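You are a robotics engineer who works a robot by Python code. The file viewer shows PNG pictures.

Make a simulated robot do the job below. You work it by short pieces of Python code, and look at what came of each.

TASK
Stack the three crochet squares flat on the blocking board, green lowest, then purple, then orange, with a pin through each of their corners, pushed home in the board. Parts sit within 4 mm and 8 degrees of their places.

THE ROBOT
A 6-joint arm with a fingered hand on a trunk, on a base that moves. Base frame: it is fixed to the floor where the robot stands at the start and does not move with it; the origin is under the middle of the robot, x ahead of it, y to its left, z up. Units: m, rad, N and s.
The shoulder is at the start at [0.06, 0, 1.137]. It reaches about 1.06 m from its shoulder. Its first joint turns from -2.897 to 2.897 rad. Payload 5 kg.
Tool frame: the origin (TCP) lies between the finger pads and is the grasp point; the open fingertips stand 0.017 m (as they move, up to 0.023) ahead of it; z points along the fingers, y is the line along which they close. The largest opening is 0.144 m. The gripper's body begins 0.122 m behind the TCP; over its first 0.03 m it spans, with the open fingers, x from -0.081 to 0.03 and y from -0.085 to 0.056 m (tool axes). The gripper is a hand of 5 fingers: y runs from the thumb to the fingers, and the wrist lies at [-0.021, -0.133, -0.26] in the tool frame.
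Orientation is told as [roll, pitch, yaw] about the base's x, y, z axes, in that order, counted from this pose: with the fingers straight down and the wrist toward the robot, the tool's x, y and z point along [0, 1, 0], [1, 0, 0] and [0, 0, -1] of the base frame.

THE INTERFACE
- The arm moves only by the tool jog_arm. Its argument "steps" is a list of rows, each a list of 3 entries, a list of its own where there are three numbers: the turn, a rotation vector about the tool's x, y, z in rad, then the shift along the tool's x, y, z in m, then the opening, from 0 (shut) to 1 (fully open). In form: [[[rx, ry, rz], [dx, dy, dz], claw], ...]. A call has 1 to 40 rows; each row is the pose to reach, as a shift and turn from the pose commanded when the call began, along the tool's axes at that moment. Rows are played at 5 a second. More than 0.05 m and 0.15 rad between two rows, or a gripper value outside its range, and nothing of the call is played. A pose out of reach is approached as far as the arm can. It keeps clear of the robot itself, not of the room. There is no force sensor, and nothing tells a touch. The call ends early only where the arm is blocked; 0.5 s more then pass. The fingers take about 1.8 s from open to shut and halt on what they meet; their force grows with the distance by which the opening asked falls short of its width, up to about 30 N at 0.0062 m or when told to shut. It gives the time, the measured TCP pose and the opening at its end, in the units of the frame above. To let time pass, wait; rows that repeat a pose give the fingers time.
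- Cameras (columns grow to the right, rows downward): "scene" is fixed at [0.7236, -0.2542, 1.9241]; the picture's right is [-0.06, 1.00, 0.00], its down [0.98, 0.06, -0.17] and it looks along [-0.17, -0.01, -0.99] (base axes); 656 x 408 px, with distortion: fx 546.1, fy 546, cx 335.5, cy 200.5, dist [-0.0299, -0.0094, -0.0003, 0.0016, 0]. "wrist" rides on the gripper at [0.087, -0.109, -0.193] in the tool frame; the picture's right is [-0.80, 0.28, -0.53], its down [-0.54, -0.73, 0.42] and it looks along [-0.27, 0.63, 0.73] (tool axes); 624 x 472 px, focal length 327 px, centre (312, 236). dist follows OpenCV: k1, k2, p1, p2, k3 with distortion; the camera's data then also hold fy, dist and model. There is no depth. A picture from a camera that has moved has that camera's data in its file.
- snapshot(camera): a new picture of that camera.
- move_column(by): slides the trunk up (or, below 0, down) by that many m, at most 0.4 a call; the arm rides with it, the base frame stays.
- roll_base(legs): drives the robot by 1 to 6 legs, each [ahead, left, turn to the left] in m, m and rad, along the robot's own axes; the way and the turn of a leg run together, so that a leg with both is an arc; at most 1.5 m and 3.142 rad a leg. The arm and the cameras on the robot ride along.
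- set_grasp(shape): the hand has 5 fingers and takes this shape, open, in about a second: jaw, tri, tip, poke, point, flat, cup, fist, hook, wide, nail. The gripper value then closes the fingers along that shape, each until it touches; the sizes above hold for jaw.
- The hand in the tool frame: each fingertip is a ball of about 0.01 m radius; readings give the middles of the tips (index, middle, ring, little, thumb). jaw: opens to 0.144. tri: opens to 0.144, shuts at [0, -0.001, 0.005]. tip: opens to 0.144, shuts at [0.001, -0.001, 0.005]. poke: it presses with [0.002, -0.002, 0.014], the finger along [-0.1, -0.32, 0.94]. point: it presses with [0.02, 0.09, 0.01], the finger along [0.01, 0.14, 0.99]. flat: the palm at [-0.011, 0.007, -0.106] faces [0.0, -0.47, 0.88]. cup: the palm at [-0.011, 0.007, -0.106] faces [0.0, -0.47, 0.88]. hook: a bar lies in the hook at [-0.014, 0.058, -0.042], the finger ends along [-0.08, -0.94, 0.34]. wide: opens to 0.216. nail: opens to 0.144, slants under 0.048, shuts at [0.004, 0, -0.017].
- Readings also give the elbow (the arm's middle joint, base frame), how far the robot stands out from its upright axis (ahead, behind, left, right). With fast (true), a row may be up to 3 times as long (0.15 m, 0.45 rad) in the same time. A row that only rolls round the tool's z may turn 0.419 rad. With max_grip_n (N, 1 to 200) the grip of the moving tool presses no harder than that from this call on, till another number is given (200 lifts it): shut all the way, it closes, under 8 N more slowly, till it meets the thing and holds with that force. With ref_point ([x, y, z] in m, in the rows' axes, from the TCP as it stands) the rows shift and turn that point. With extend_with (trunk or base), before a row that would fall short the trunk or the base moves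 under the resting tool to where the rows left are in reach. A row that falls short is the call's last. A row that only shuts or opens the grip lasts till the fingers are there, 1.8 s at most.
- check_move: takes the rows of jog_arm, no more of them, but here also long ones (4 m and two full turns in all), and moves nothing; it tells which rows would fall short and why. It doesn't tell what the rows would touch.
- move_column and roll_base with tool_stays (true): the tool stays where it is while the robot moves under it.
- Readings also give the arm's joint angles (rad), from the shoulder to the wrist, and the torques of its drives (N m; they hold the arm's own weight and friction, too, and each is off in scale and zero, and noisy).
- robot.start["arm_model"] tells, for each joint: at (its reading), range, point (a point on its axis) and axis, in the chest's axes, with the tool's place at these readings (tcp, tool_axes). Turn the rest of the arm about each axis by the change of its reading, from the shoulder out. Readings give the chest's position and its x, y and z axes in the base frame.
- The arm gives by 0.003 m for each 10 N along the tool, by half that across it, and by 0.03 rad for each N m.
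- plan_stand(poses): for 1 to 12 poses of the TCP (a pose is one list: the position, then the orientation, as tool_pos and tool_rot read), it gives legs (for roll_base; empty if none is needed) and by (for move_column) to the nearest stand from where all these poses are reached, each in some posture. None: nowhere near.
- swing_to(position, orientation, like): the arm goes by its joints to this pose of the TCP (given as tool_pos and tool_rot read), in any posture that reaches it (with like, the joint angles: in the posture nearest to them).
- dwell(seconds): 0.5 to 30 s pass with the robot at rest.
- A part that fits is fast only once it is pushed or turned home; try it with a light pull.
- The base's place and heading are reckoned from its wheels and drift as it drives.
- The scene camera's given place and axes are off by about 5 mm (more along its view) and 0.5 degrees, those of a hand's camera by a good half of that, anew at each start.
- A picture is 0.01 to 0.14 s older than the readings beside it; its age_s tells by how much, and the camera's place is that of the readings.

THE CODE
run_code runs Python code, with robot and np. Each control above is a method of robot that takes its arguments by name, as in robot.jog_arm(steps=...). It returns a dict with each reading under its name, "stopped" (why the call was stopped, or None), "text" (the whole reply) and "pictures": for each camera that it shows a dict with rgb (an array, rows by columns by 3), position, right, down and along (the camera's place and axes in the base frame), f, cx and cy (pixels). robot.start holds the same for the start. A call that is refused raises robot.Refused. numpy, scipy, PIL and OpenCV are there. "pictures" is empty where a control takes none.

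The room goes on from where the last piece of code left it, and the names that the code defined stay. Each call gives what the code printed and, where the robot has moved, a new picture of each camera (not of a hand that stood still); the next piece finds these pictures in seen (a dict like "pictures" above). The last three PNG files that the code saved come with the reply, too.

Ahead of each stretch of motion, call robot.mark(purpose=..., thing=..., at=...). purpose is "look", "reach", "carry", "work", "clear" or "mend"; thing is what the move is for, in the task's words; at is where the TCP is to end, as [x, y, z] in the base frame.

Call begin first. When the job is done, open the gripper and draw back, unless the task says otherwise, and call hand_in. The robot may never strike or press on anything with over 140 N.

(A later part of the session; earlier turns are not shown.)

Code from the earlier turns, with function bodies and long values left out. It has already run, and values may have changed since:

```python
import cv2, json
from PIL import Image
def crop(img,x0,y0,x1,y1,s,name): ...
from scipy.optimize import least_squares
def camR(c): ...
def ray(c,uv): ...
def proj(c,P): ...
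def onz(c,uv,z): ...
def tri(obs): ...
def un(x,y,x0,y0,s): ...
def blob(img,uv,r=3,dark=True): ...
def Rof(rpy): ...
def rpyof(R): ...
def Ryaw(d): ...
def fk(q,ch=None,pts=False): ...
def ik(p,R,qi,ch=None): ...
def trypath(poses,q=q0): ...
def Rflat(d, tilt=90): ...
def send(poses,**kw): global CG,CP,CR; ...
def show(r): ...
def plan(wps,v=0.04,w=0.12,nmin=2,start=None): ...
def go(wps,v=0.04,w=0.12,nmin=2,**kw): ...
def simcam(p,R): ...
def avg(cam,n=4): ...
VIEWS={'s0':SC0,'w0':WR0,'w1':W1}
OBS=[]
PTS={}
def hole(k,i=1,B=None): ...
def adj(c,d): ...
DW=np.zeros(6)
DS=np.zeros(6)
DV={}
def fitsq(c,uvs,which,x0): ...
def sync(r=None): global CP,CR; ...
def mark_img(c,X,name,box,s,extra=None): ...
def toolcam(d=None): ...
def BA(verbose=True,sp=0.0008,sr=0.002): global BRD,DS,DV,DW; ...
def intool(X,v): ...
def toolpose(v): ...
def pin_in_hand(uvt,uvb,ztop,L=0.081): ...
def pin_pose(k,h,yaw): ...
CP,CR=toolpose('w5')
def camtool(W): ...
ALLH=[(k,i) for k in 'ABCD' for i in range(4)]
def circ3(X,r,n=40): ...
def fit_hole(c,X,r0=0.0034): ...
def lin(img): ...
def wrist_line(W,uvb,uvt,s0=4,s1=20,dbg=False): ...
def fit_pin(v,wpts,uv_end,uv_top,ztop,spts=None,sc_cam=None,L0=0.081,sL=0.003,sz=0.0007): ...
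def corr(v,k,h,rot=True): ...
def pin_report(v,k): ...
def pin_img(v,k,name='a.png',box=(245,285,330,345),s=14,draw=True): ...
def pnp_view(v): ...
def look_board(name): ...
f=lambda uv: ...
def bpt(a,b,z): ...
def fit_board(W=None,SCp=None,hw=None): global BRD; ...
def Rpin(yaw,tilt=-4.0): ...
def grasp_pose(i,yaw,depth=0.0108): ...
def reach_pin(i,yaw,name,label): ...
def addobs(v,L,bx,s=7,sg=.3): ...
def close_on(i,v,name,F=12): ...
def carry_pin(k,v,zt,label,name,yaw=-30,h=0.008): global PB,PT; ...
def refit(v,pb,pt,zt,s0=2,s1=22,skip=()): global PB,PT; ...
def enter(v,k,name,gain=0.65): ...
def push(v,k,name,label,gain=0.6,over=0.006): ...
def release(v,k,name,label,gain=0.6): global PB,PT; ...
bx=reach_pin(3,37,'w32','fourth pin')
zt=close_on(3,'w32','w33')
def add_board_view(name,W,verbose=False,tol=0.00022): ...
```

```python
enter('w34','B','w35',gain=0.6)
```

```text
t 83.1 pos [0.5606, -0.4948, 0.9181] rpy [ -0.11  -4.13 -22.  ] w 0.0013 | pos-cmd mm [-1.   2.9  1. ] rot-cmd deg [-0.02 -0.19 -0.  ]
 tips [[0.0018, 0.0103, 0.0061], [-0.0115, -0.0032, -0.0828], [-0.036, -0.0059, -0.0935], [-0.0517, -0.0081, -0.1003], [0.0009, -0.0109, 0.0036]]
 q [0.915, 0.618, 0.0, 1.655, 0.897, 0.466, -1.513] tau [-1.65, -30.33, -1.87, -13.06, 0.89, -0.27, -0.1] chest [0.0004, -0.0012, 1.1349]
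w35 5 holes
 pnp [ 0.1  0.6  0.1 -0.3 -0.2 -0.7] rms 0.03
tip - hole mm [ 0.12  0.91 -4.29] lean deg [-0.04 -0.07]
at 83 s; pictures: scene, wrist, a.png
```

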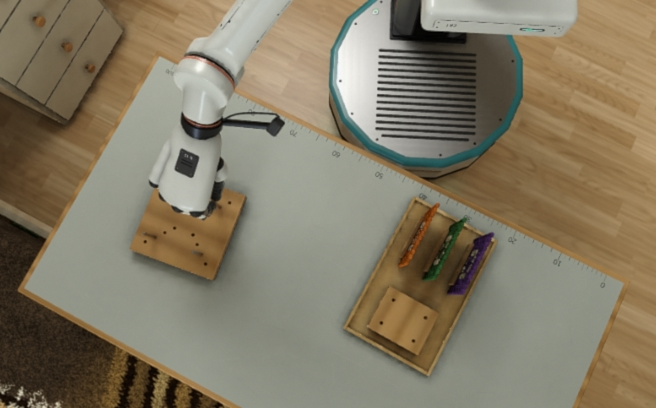

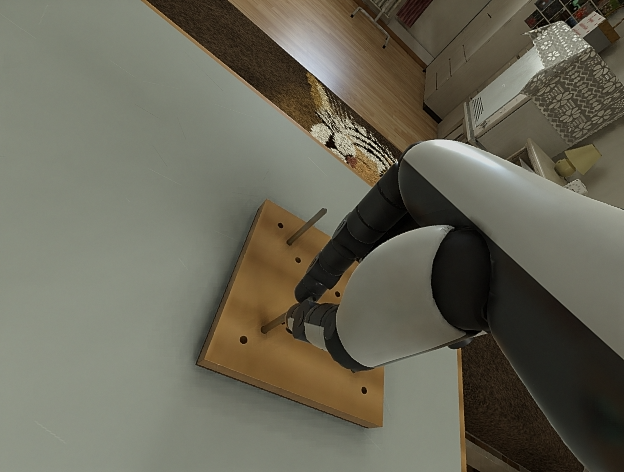

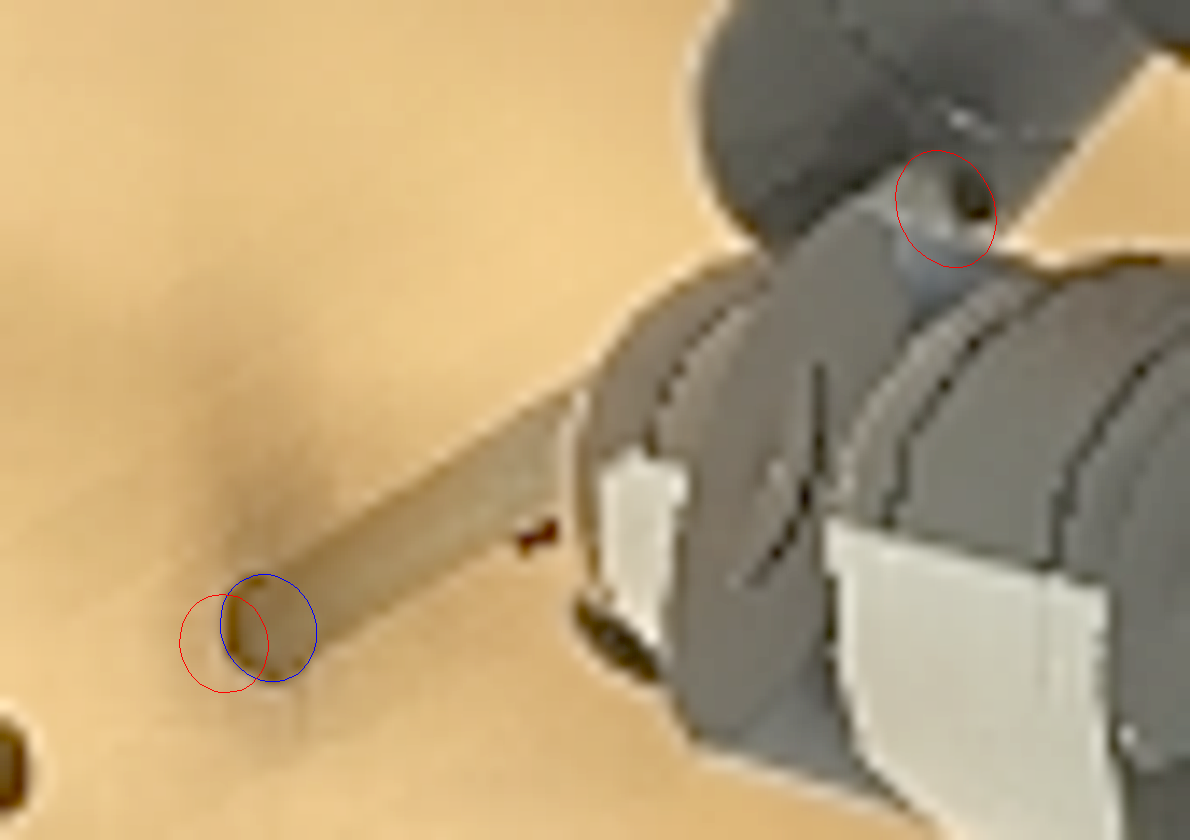

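```python
push('w35','B','w36','fourth pin',gain=0.3,over=0.007)
```

```text
t 84.4 pos [0.5626, -0.4976, 0.9024] rpy [ -0.29  -4.35 -21.94] w 0.0013 | pos-cmd mm [1.  0.4 5. ] rot-cmd deg [-0.26 -0.34  0.04]
 tips [[0.0018, 0.0103, 0.0061], [-0.0115, -0.0032, -0.0828], [-0.036, -0.0059, -0.0935], [-0.0517, -0.0081, -0.1003], [0.0009, -0.0109, 0.0036]]
 q [0.916, 0.649, 0.0, 1.648, 0.96, 0.45, -1.573] tau [-1.7, -23.77, -1.43, -8.65, 0.16, -0.43, -0.17] chest [-0.0001, -0.0009, 1.1351]
w36 4 holes
 pnp [-0.2  1.1 -0.8 -1.5 -0.1 -0.2] rms 0.02
tip - hole mm [  1.62  -1.31 -18.66] lean deg [-0.33  0.02]
top - hole [ 1.2 -1.3 62. ]
at 84 s; pictures: scene, wrist, a.png
```

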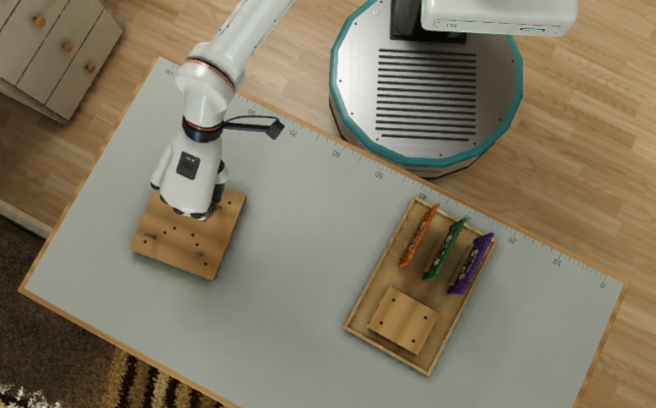

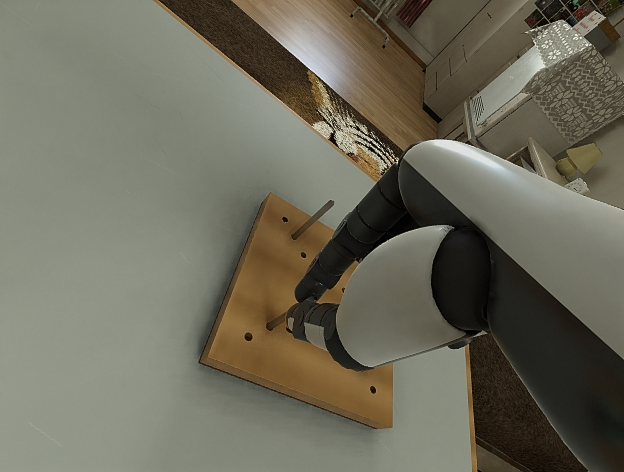

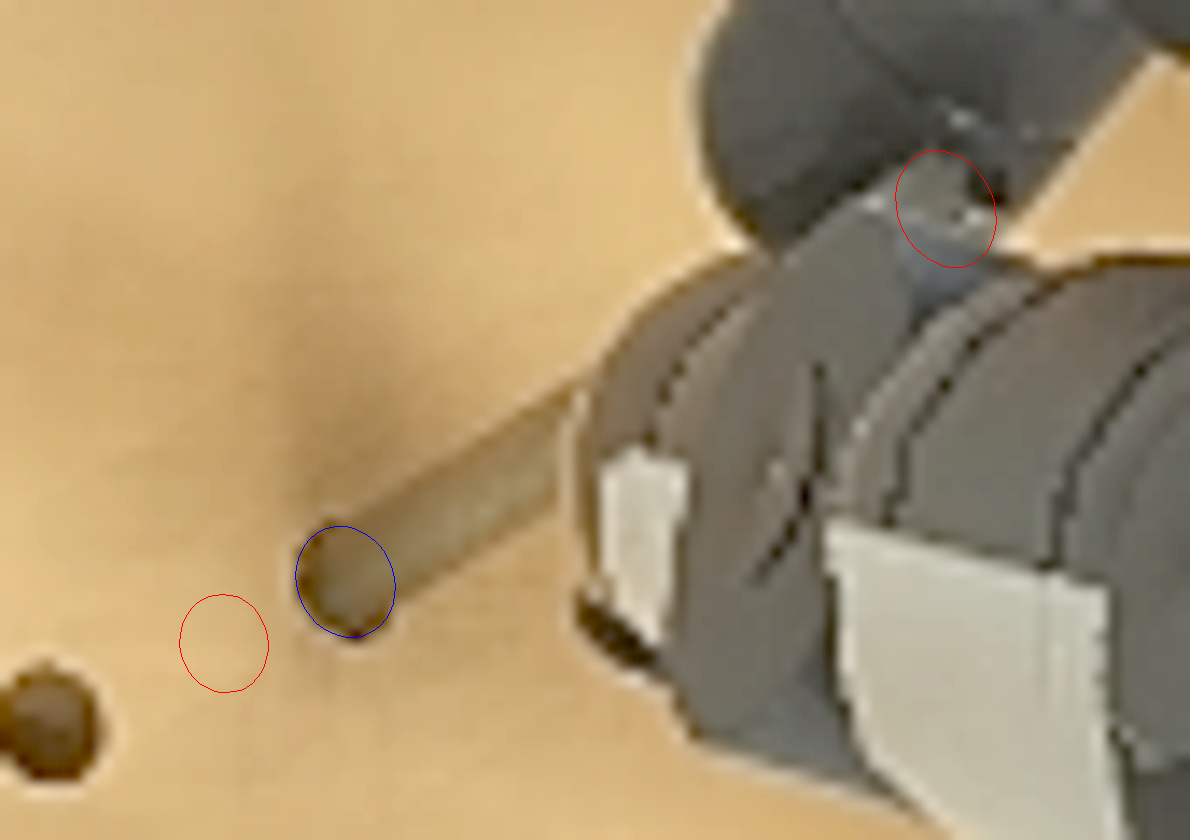

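```python
release('w36','B','w37','fourth pin')
```

```text
t 87.0 pos [0.5604, -0.4924, 0.9419] rpy [ -0.06  -4.18 -21.94] w 0.0261 | pos-cmd mm [-0.5  1.8  0.5] rot-cmd deg [ 0.01 -0.26  0.06]
 tips [[0.0014, 0.0227, 0.0063], [-0.0136, -0.0046, -0.0668], [-0.0343, -0.01, -0.0782], [-0.0518, -0.0113, -0.0887], [0.0004, -0.025, 0.0049]]
 q [0.913, 0.574, 0.0, 1.656, 0.812, 0.49, -1.433] tau [-1.69, -28.92, -1.54, -14.53, 0.74, -0.3, -0.08] chest [0.0003, -0.0012, 1.1349]
w37 6 holes
 pnp [-0.7  0.1 -0.1 -1.3 -1.2  0.7] rms 0.04
board [ 0.5957 -0.5588] -16.75 deg moved mm [0.   0.02] 0.07 deg 7 6 cost 2.0 [-0.6  0.2 -0.2 -1.1 -1.7 -0.2]
at 87 s; pictures: scene, wrist, a.png
```

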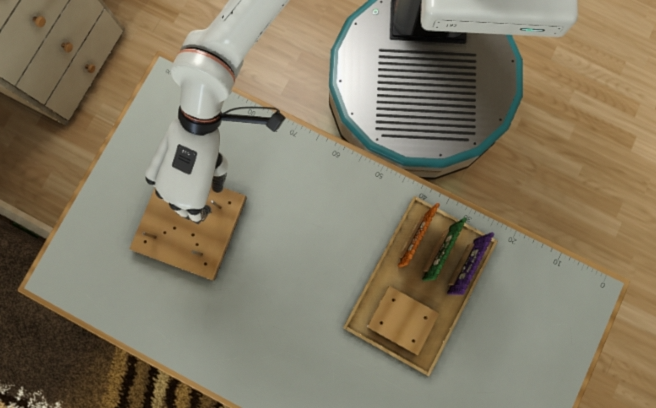

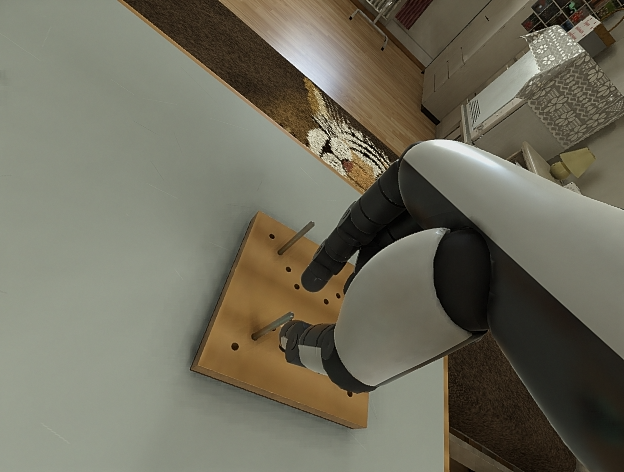

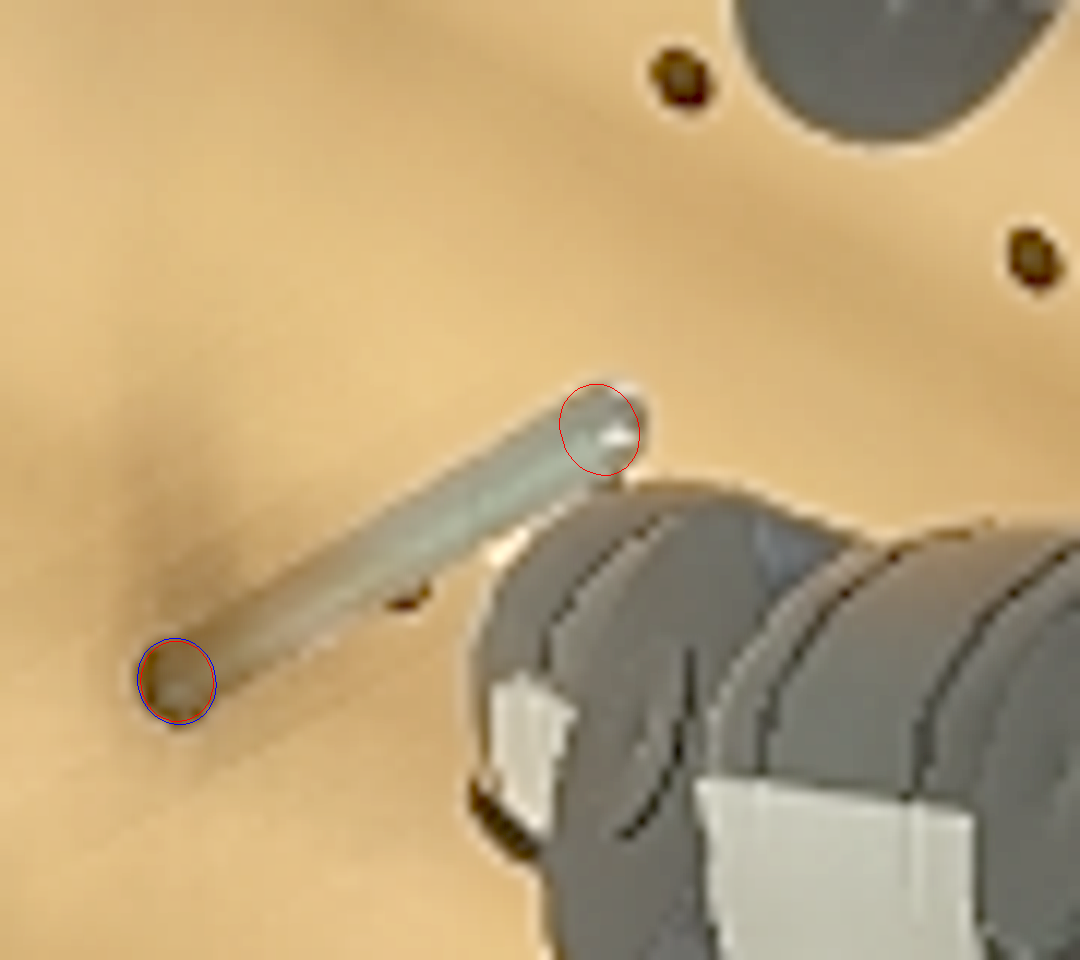

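```python
tc=toolcam();W=VIEWS['w33']
im=np.array(Image.fromarray(W['rgb'][130:340,270:470]).resize((1000,1050),Image.BICUBIC));im=(255*np.clip(im/160.,0,1)**.5).astype(np.uint8)
f=lambda uv:((uv-[270,130]+.5)*5-.5).astype(np.int32)
for y in np.arange(0,0.071,0.01):
    q=f(proj(tc,[[0.005,y,z] for z in (0.02,-0.13)]));cv2.line(im,tuple(q[0].tolist()),tuple(q[1].tolist()),(255,0,0),1);cv2.putText(im,'%d'%round(y*1e3),tuple(q[0].tolist()),0,.5,(255,0,0))
for z in np.arange(-0.12,0.021,0.02):
    q=f(proj(tc,[[0.005,y,z] for y in (0,0.07)]));cv2.line(im,tuple(q[0].tolist()),tuple(q[1].tolist()),(0,0,255),1);cv2.putText(im,'%d'%round(z*1e3),tuple(q[1].tolist()),0,.5,(0,0,255))
Image.fromarray(im).save('a.png')
crop(VIEWS['w19']['rgb'],0,70,290,410,4,'b.png')
```

```text
at 87 s; pictures: a.png, b.png
```

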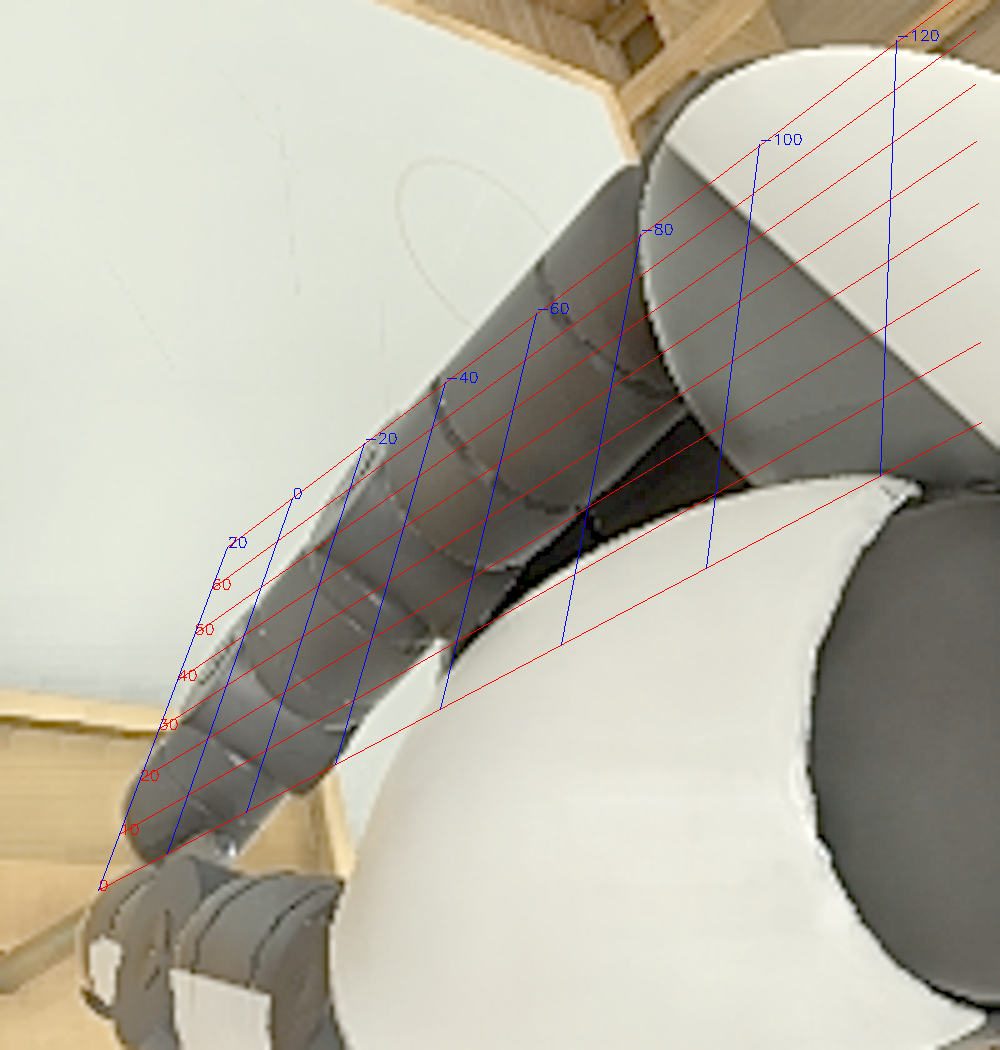

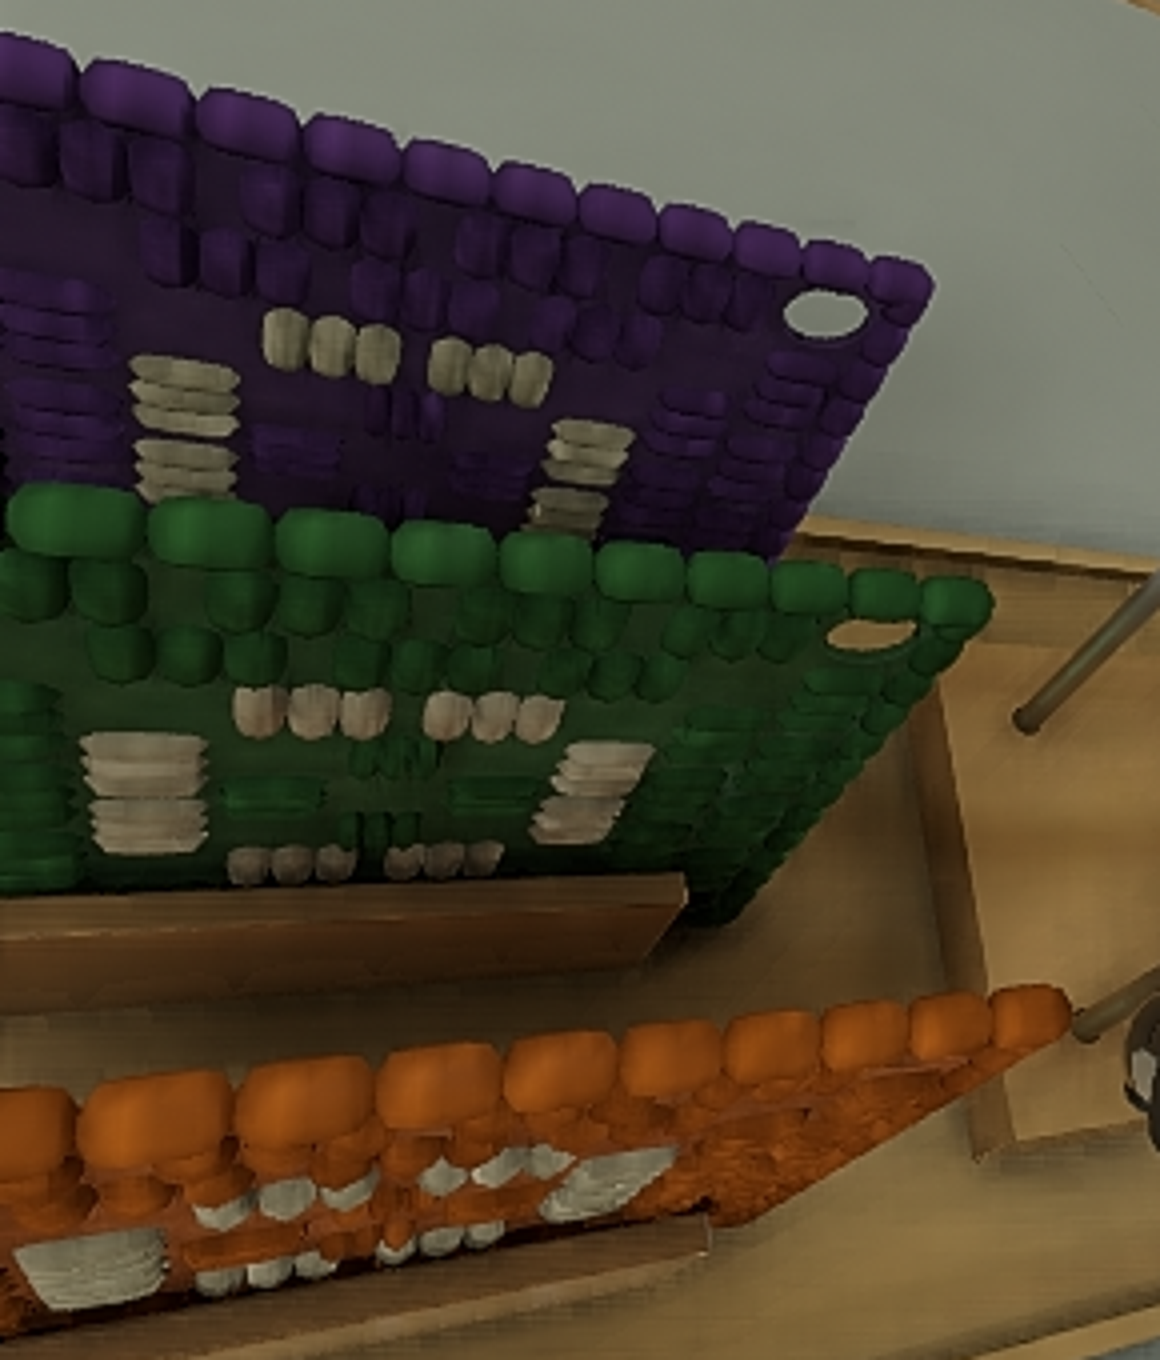

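```python
def cv(v): return adj(VIEWS[v],DW+DV[v]) if v[0]=='w' else adj(VIEWS[v],DS)
# square frame: a along the top edge (away from robot), b up, n normal; pose = centre, yaw, lean
def sqR(x):
    e=np.array([np.cos(x[3]),np.sin(x[3]),0]);n0=np.array([-e[1],e[0],0]);up=np.cos(x[4])*np.array([0,0,1.])+np.sin(x[4])*n0
    return np.stack([e,up,np.cross(up,e)],1)
def sqp(x,a,b,n=0): return x[:3]+sqR(x)@np.array([a,b,n])
SQO={'orange':[('w1',(-.05,.05),un(366,648,110,15,7)),('w1',(.05,.05),un(908,712,110,15,7)),('w1',(-.05,-.05),un(268,1002,110,15,7)),('s0',(-.0585,.0585),un(617,118,335,185,6)),('s0',(.0585,.0585),un(438,472,335,185,6)),('w19',(.0575,.0585),un(1035,1014,0,70,4))],
'green':[('w1',(-.05,.05),un(290,390,110,15,7)),('w1',(.05,.05),un(826,490,110,15,7)),('w1',(-.05,-.05),un(204,778,110,15,7)),('s0',(-.0585,.0585),un(780,207,335,185,6)),('s0',(.0585,.0585),un(602,557,335,185,6)),('w19',(.05,.05),un(871,633,0,70,4)),('w19',(.0575,.0585),un(958,601,0,70,4))],
'purple':[('w1',(-.05,.05),un(220,157,110,15,7)),('w1',(.05,.05),un(749,283,110,15,7)),('w1',(-.05,-.05),un(148,567,110,15,7)),('s0',(-.0585,.0585),un(942,295,335,185,6)),('s0',(.0585,.0585),un(767,647,335,185,6)),('w19',(.05,.05),un(825,314,0,70,4)),('w19',(.0575,.0585),un(903,279,0,70,4))]}
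SQ={}
for n,c0 in [('orange',[.608,-.103]),('green',[.631,-.054]),('purple',[.655,-.006])]:
    f=lambda x:np.concatenate([proj(cv(v),sqp(x,*ab))[0]-uv for v,ab,uv in SQO[n]])
    r=least_squares(f,np.r_[c0,.887,np.radians(-25),0],x_scale=1e-3);SQ[n]=r.x
    print(n,r.x[:3],np.degrees(r.x[3:]),r.fun.round(1))
x=SQ['purple'];c=cv('w19')
def onplane(c,uv,P,n):
    v=ray(c,uv);return c['position']+v*(((P-c['position'])@n)/(v@n))[:,None]
X=onplane(c,[un(783,312,0,70,4),un(868,317,0,70,4),un(934,290,0,70,4)],x[:3],sqR(x)[:,2]);print((X-x[:3])@sqR(x))
mark_img(cv('w33'),[sqp(SQ[n],a,b) for n in SQ for a in (-.0585,-.05,0,.05,.0585) for b in (.0585,.05)],'a.png',(0,160,290,472),4)
```

```text
orange [ 0.6074 -0.1061  0.8886] [-25.839    0.0295] [ 0.8 -0.5  0.9 -0.5  0.4 -0.1 -0.9  1.  -0.9 -1.1 -1.  -0.1]
green [ 0.6309 -0.0562  0.8883] [-25.8086   0.5188] [ 0.  -0.2  0.2 -0.7  0.3  0.1 -0.5  0.5 -0.2 -0.5  1.1 -0.5 -1.4  0.6]
purple [ 0.655  -0.0069  0.8885] [-25.11     0.5148] [ 0.1 -0.5  0.2 -1.2  0.2  0.2 -0.6  0.3  0.3 -0.2  1.1 -0.7 -1.4  1.3]
[[ 0.0437  0.0478  0.    ]
 [ 0.0559  0.0505  0.    ]
 [ 0.0632  0.0591 -0.    ]]
at 87 s; pictures: a.png
```

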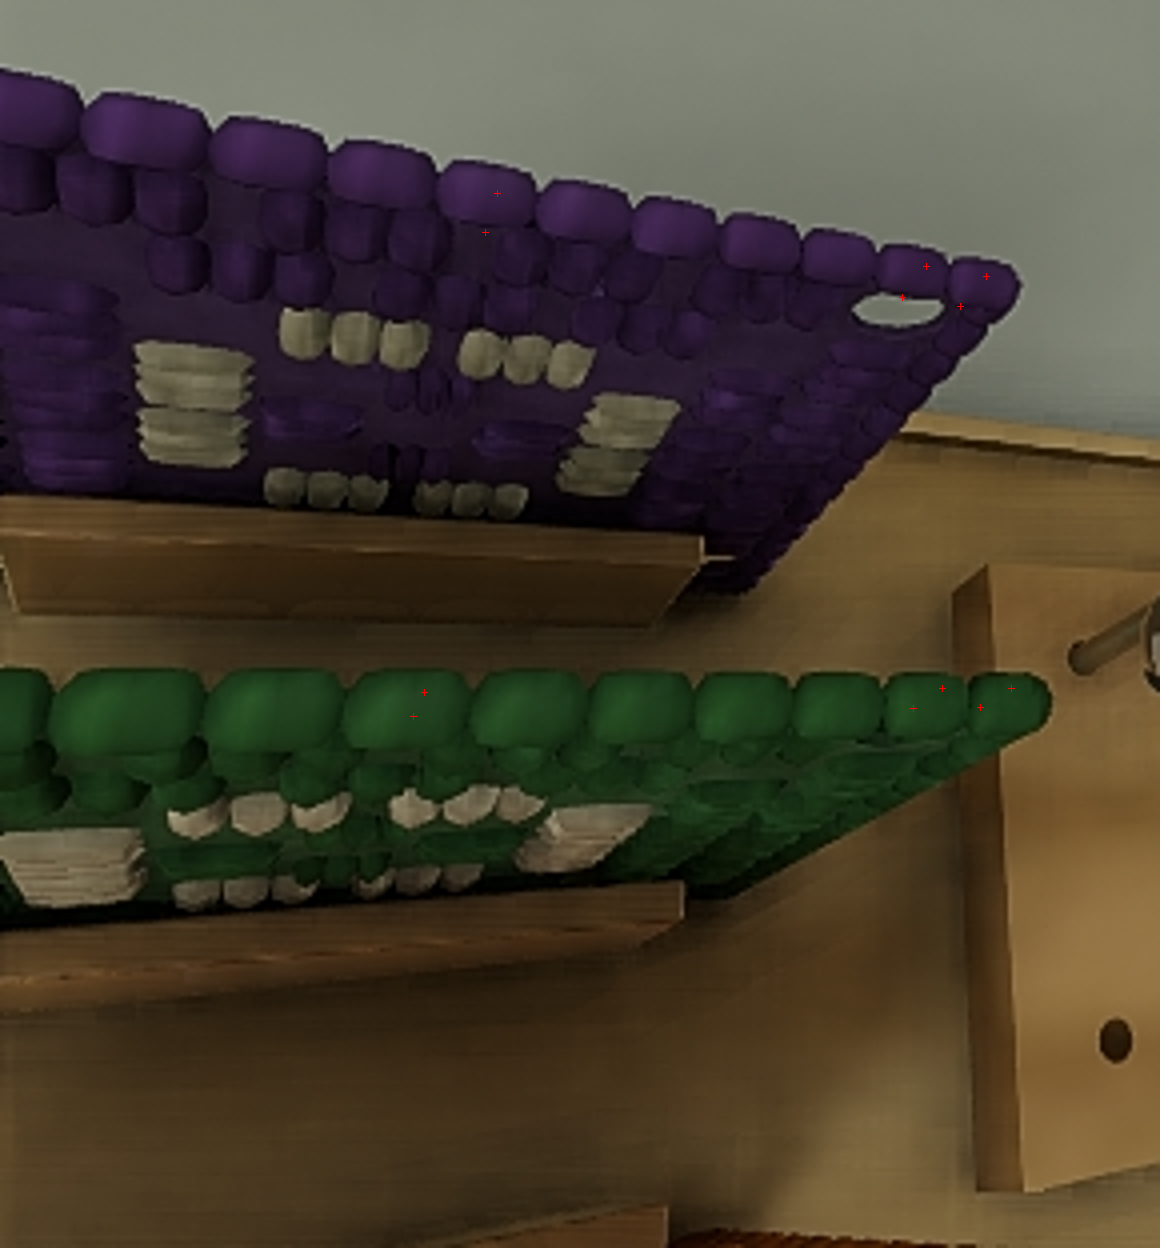

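```python
GS=np.array([0.0,-0.0003,0.0045])
def sq_grasp(n,depth=0.017,tilt=-3.0):
    x=SQ[n];R=Rpin(np.degrees(x[3])+90,tilt)
    return sqp(x,0,0.062-depth)-R@GS,R
p,R=sq_grasp('green');print(p)
robot.mark(purpose="reach",thing="green square",at=p.tolist())
r=robot.set_grasp(shape='tri');print(r['fingertips'],r['grip_width']);CG=1.0
hv=p+[0,0,.04]
r=go([([0.585,-0.33,1.0],Rpin(14),0.45),(hv+[-0.003,-0.04,.028],Rpin(60,-3),0.15),(hv,R,0.15)],max_grip_n=20)
W=avg('wrist',5);VIEWS['w40']=W;DV['w40']=np.zeros(6)
mark_img(cv('w40'),[sqp(SQ[n],a,b) for n in SQ for a in (-.0585,-.05,0,.05,.0585) for b in (.0585,.05)],'a.png',(120,170,420,472),4)
```

```text
[ 0.6311 -0.0558  0.9378]
[[0.0111, 0.0803, 0.0057], [-0.0133, 0.0734, 0.0064], [-0.0343, -0.01, -0.0782], [-0.0518, -0.0113, -0.0887], [0.0003, -0.082, 0.0022]] 0.1324
t 92.2 pos [0.631, -0.0521, 0.9778] rpy [ 0.   -2.81 64.  ] w 0.0224 | pos-cmd mm [-0.1  3.7  0. ] rot-cmd deg [-0.17  0.08 -0.19]
 tips [[0.0125, 0.0208, 0.005], [-0.0127, 0.0208, 0.0057], [-0.0347, -0.0099, -0.0792], [-0.0502, -0.0124, -0.0884], [0.0001, -0.0219, 0.004]]
 q [0.353, 0.483, 0.0, 1.686, 0.473, 1.248, -2.265] tau [-1.36, -25.79, -1.4, -12.58, 1.94, 1.4, -0.13] chest [0.0018, -0.0008, 1.1371]
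at 92 s; pictures: scene, wrist, a.png
```

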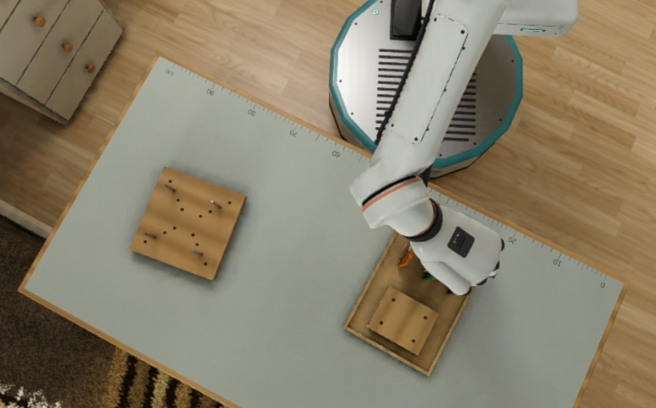

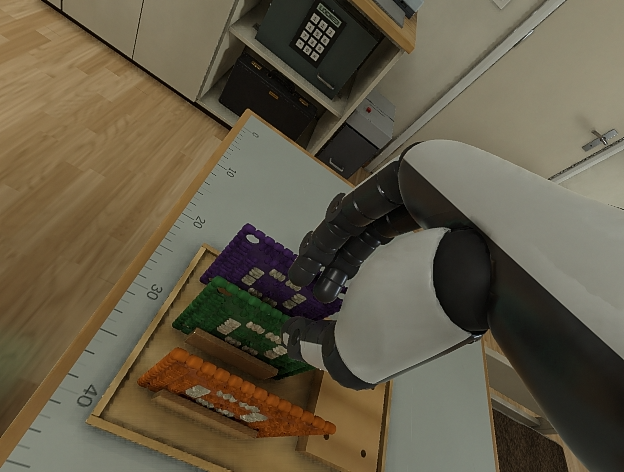

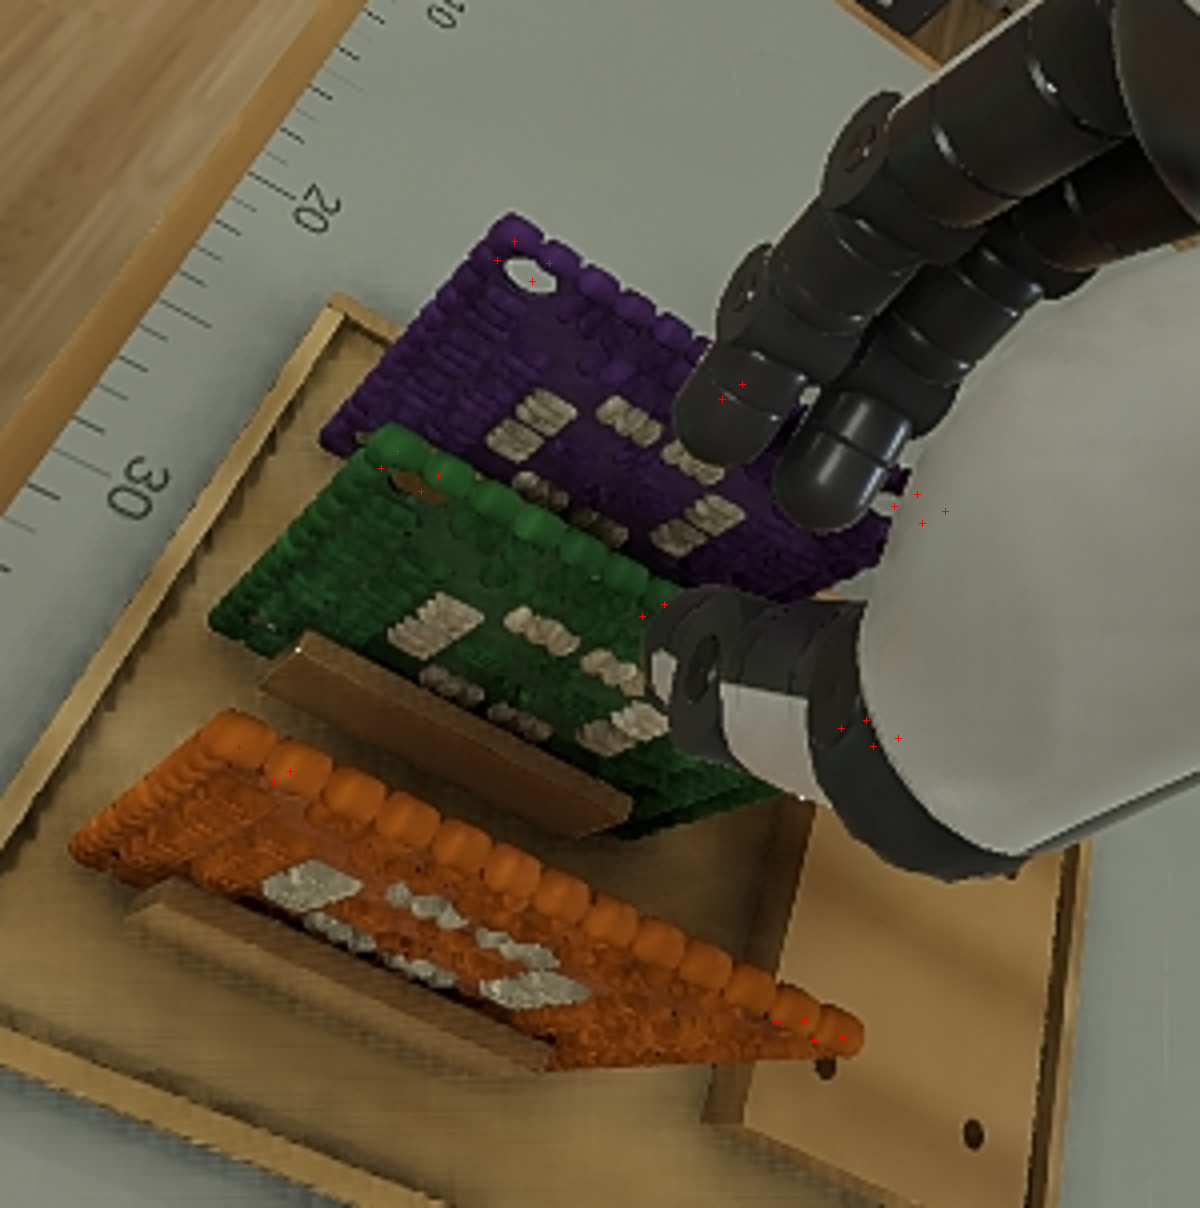

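```python
OBS.append(('w40','b1',un(826,1066,120,170,4),.5));OBS.append(('w40','b2',un(974,1134,120,170,4),.3))
PTS['ph']=sqp(SQ['purple'],-.05,.05);OBS.append(('w40','ph',un(531,274,120,170,4),.7))
PTS['gc']=sqp(SQ['green'],-.0575,.0585);OBS.append(('w40','gc',un(397,447,120,170,4),.7))
PTS['oc']=sqp(SQ['orange'],-.0575,.0585);OBS.append(('w40','oc',un(240,740,120,170,4),.7))
pnp_view('w40');tp,tR=toolpose('w40');print('true-cmd',(tp-CP)*1e3,np.degrees(rpyof(tR)))
p,R=sq_grasp('green');p=p-0.8*(tp-CP)*[1,1,0]
r=go([(p+[0,0,.022],R,0.135),(p,R,0.12)],v=0.012)
W=avg('wrist',5);VIEWS['w41']=W;DV['w41']=np.zeros(6)
mark_img(cv('w41'),[sqp(SQ[n],a,b) for n in SQ for a in (-.0585,-.05,0,.05,.0585) for b in (.0585,.05)],'a.png',(120,150,420,452),4)
print(intool(sqp(SQ['green'],0,.045),'w41'))
```

```text
pnp [ 0.4  1.4  0.8 -0.8 -0.8  1.6] rms 0.45
true-cmd [ 2.4018  2.6107 -1.0606] [ 0.1705 -2.6309 63.9907]
t 93.7 pos [0.6291, -0.057, 0.9388] rpy [ 0.11 -2.81 64.  ] w 0.0167 | pos-cmd mm [-0.1  0.9  1. ] rot-cmd deg [-0.12  0.19 -0.19]
 tips [[0.0116, 0.0183, 0.0064], [-0.0126, 0.0188, 0.0046], [-0.0347, -0.0099, -0.0792], [-0.0521, -0.0121, -0.0881], [0.0, -0.0206, 0.0039]]
 q [0.36, 0.539, 0.0, 1.71, 0.525, 1.189, -2.32] tau [-1.77, -26.64, -1.37, -11.68, 1.74, 1.32, -0.04] chest [0.0018, -0.0008, 1.1371]
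[-0.0004  0.0016  0.0064]
at 94 s; pictures: scene, wrist, a.png
```

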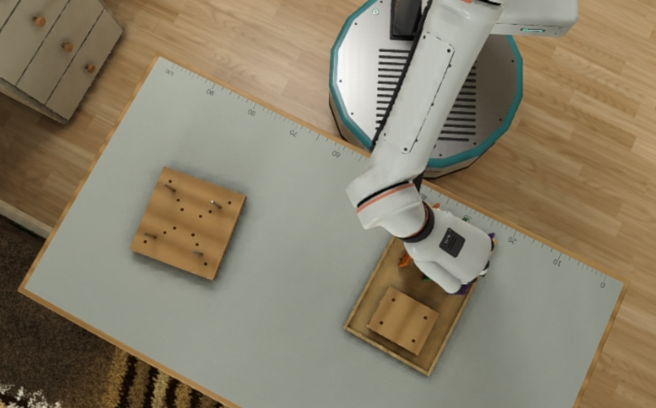

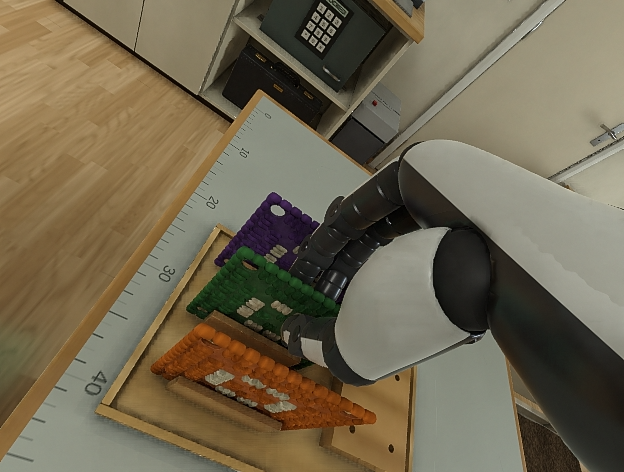

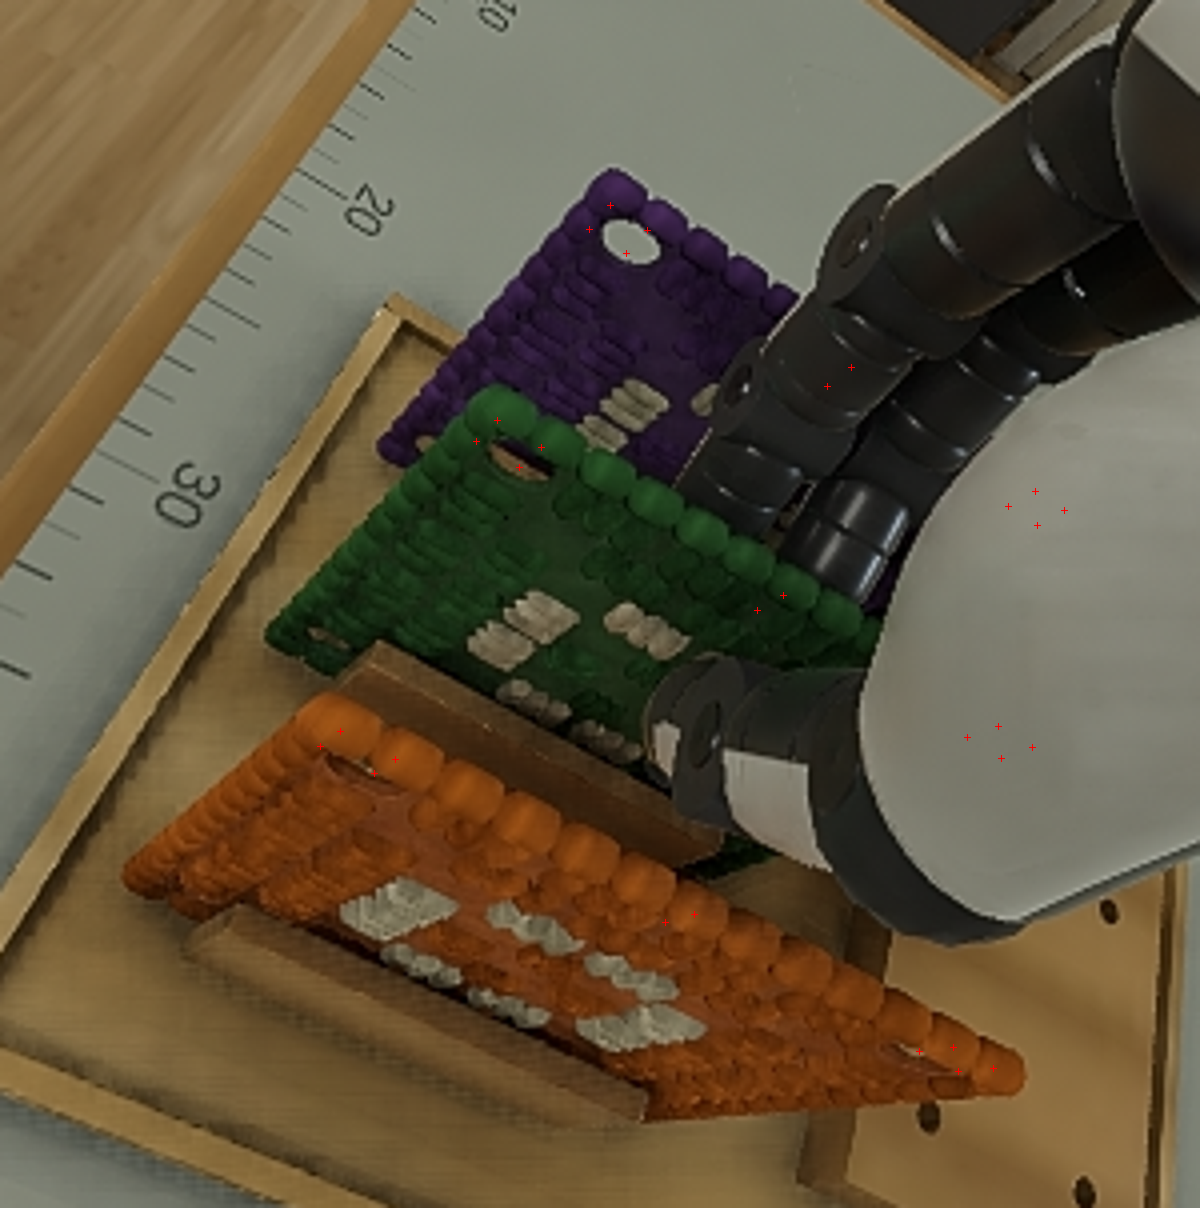

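```python
p=CP+CR@np.array([-0.0003,0.002,0.0012])
r=send([(p,CR,0.11),(p,CR,0),(p,CR,0)],max_grip_n=20);show(r)
W=avg('wrist',5);VIEWS['w42']=W;DV['w42']=np.zeros(6)
mark_img(cv('w42'),[sqp(SQ[n],a,b) for n in SQ for a in (-.0585,-.05,0,.05,.0585) for b in (.0585,.05)],'a.png',(170,150,420,400),5)
```

```text
t 95.5 pos [0.6319, -0.055, 0.9366] rpy [ 0.   -2.81 64.  ] w 0.0028 | pos-cmd mm [ 1.6  1.2 -0.1] rot-cmd deg [-0.17  0.08 -0.19]
 tips [[0.0126, 0.0108, 0.0055], [-0.0126, 0.0109, 0.005], [-0.0351, -0.0086, -0.0881], [-0.0514, -0.0097, -0.095], [-0.0001, -0.0121, 0.0043]]
 q [0.356, 0.545, 0.0, 1.707, 0.529, 1.182, -2.316] tau [-1.97, -27.39, -1.95, -11.12, 1.91, 1.47, 0.0] chest [0.0019, -0.0008, 1.1371]
at 95 s; pictures: scene, wrist, a.png
```

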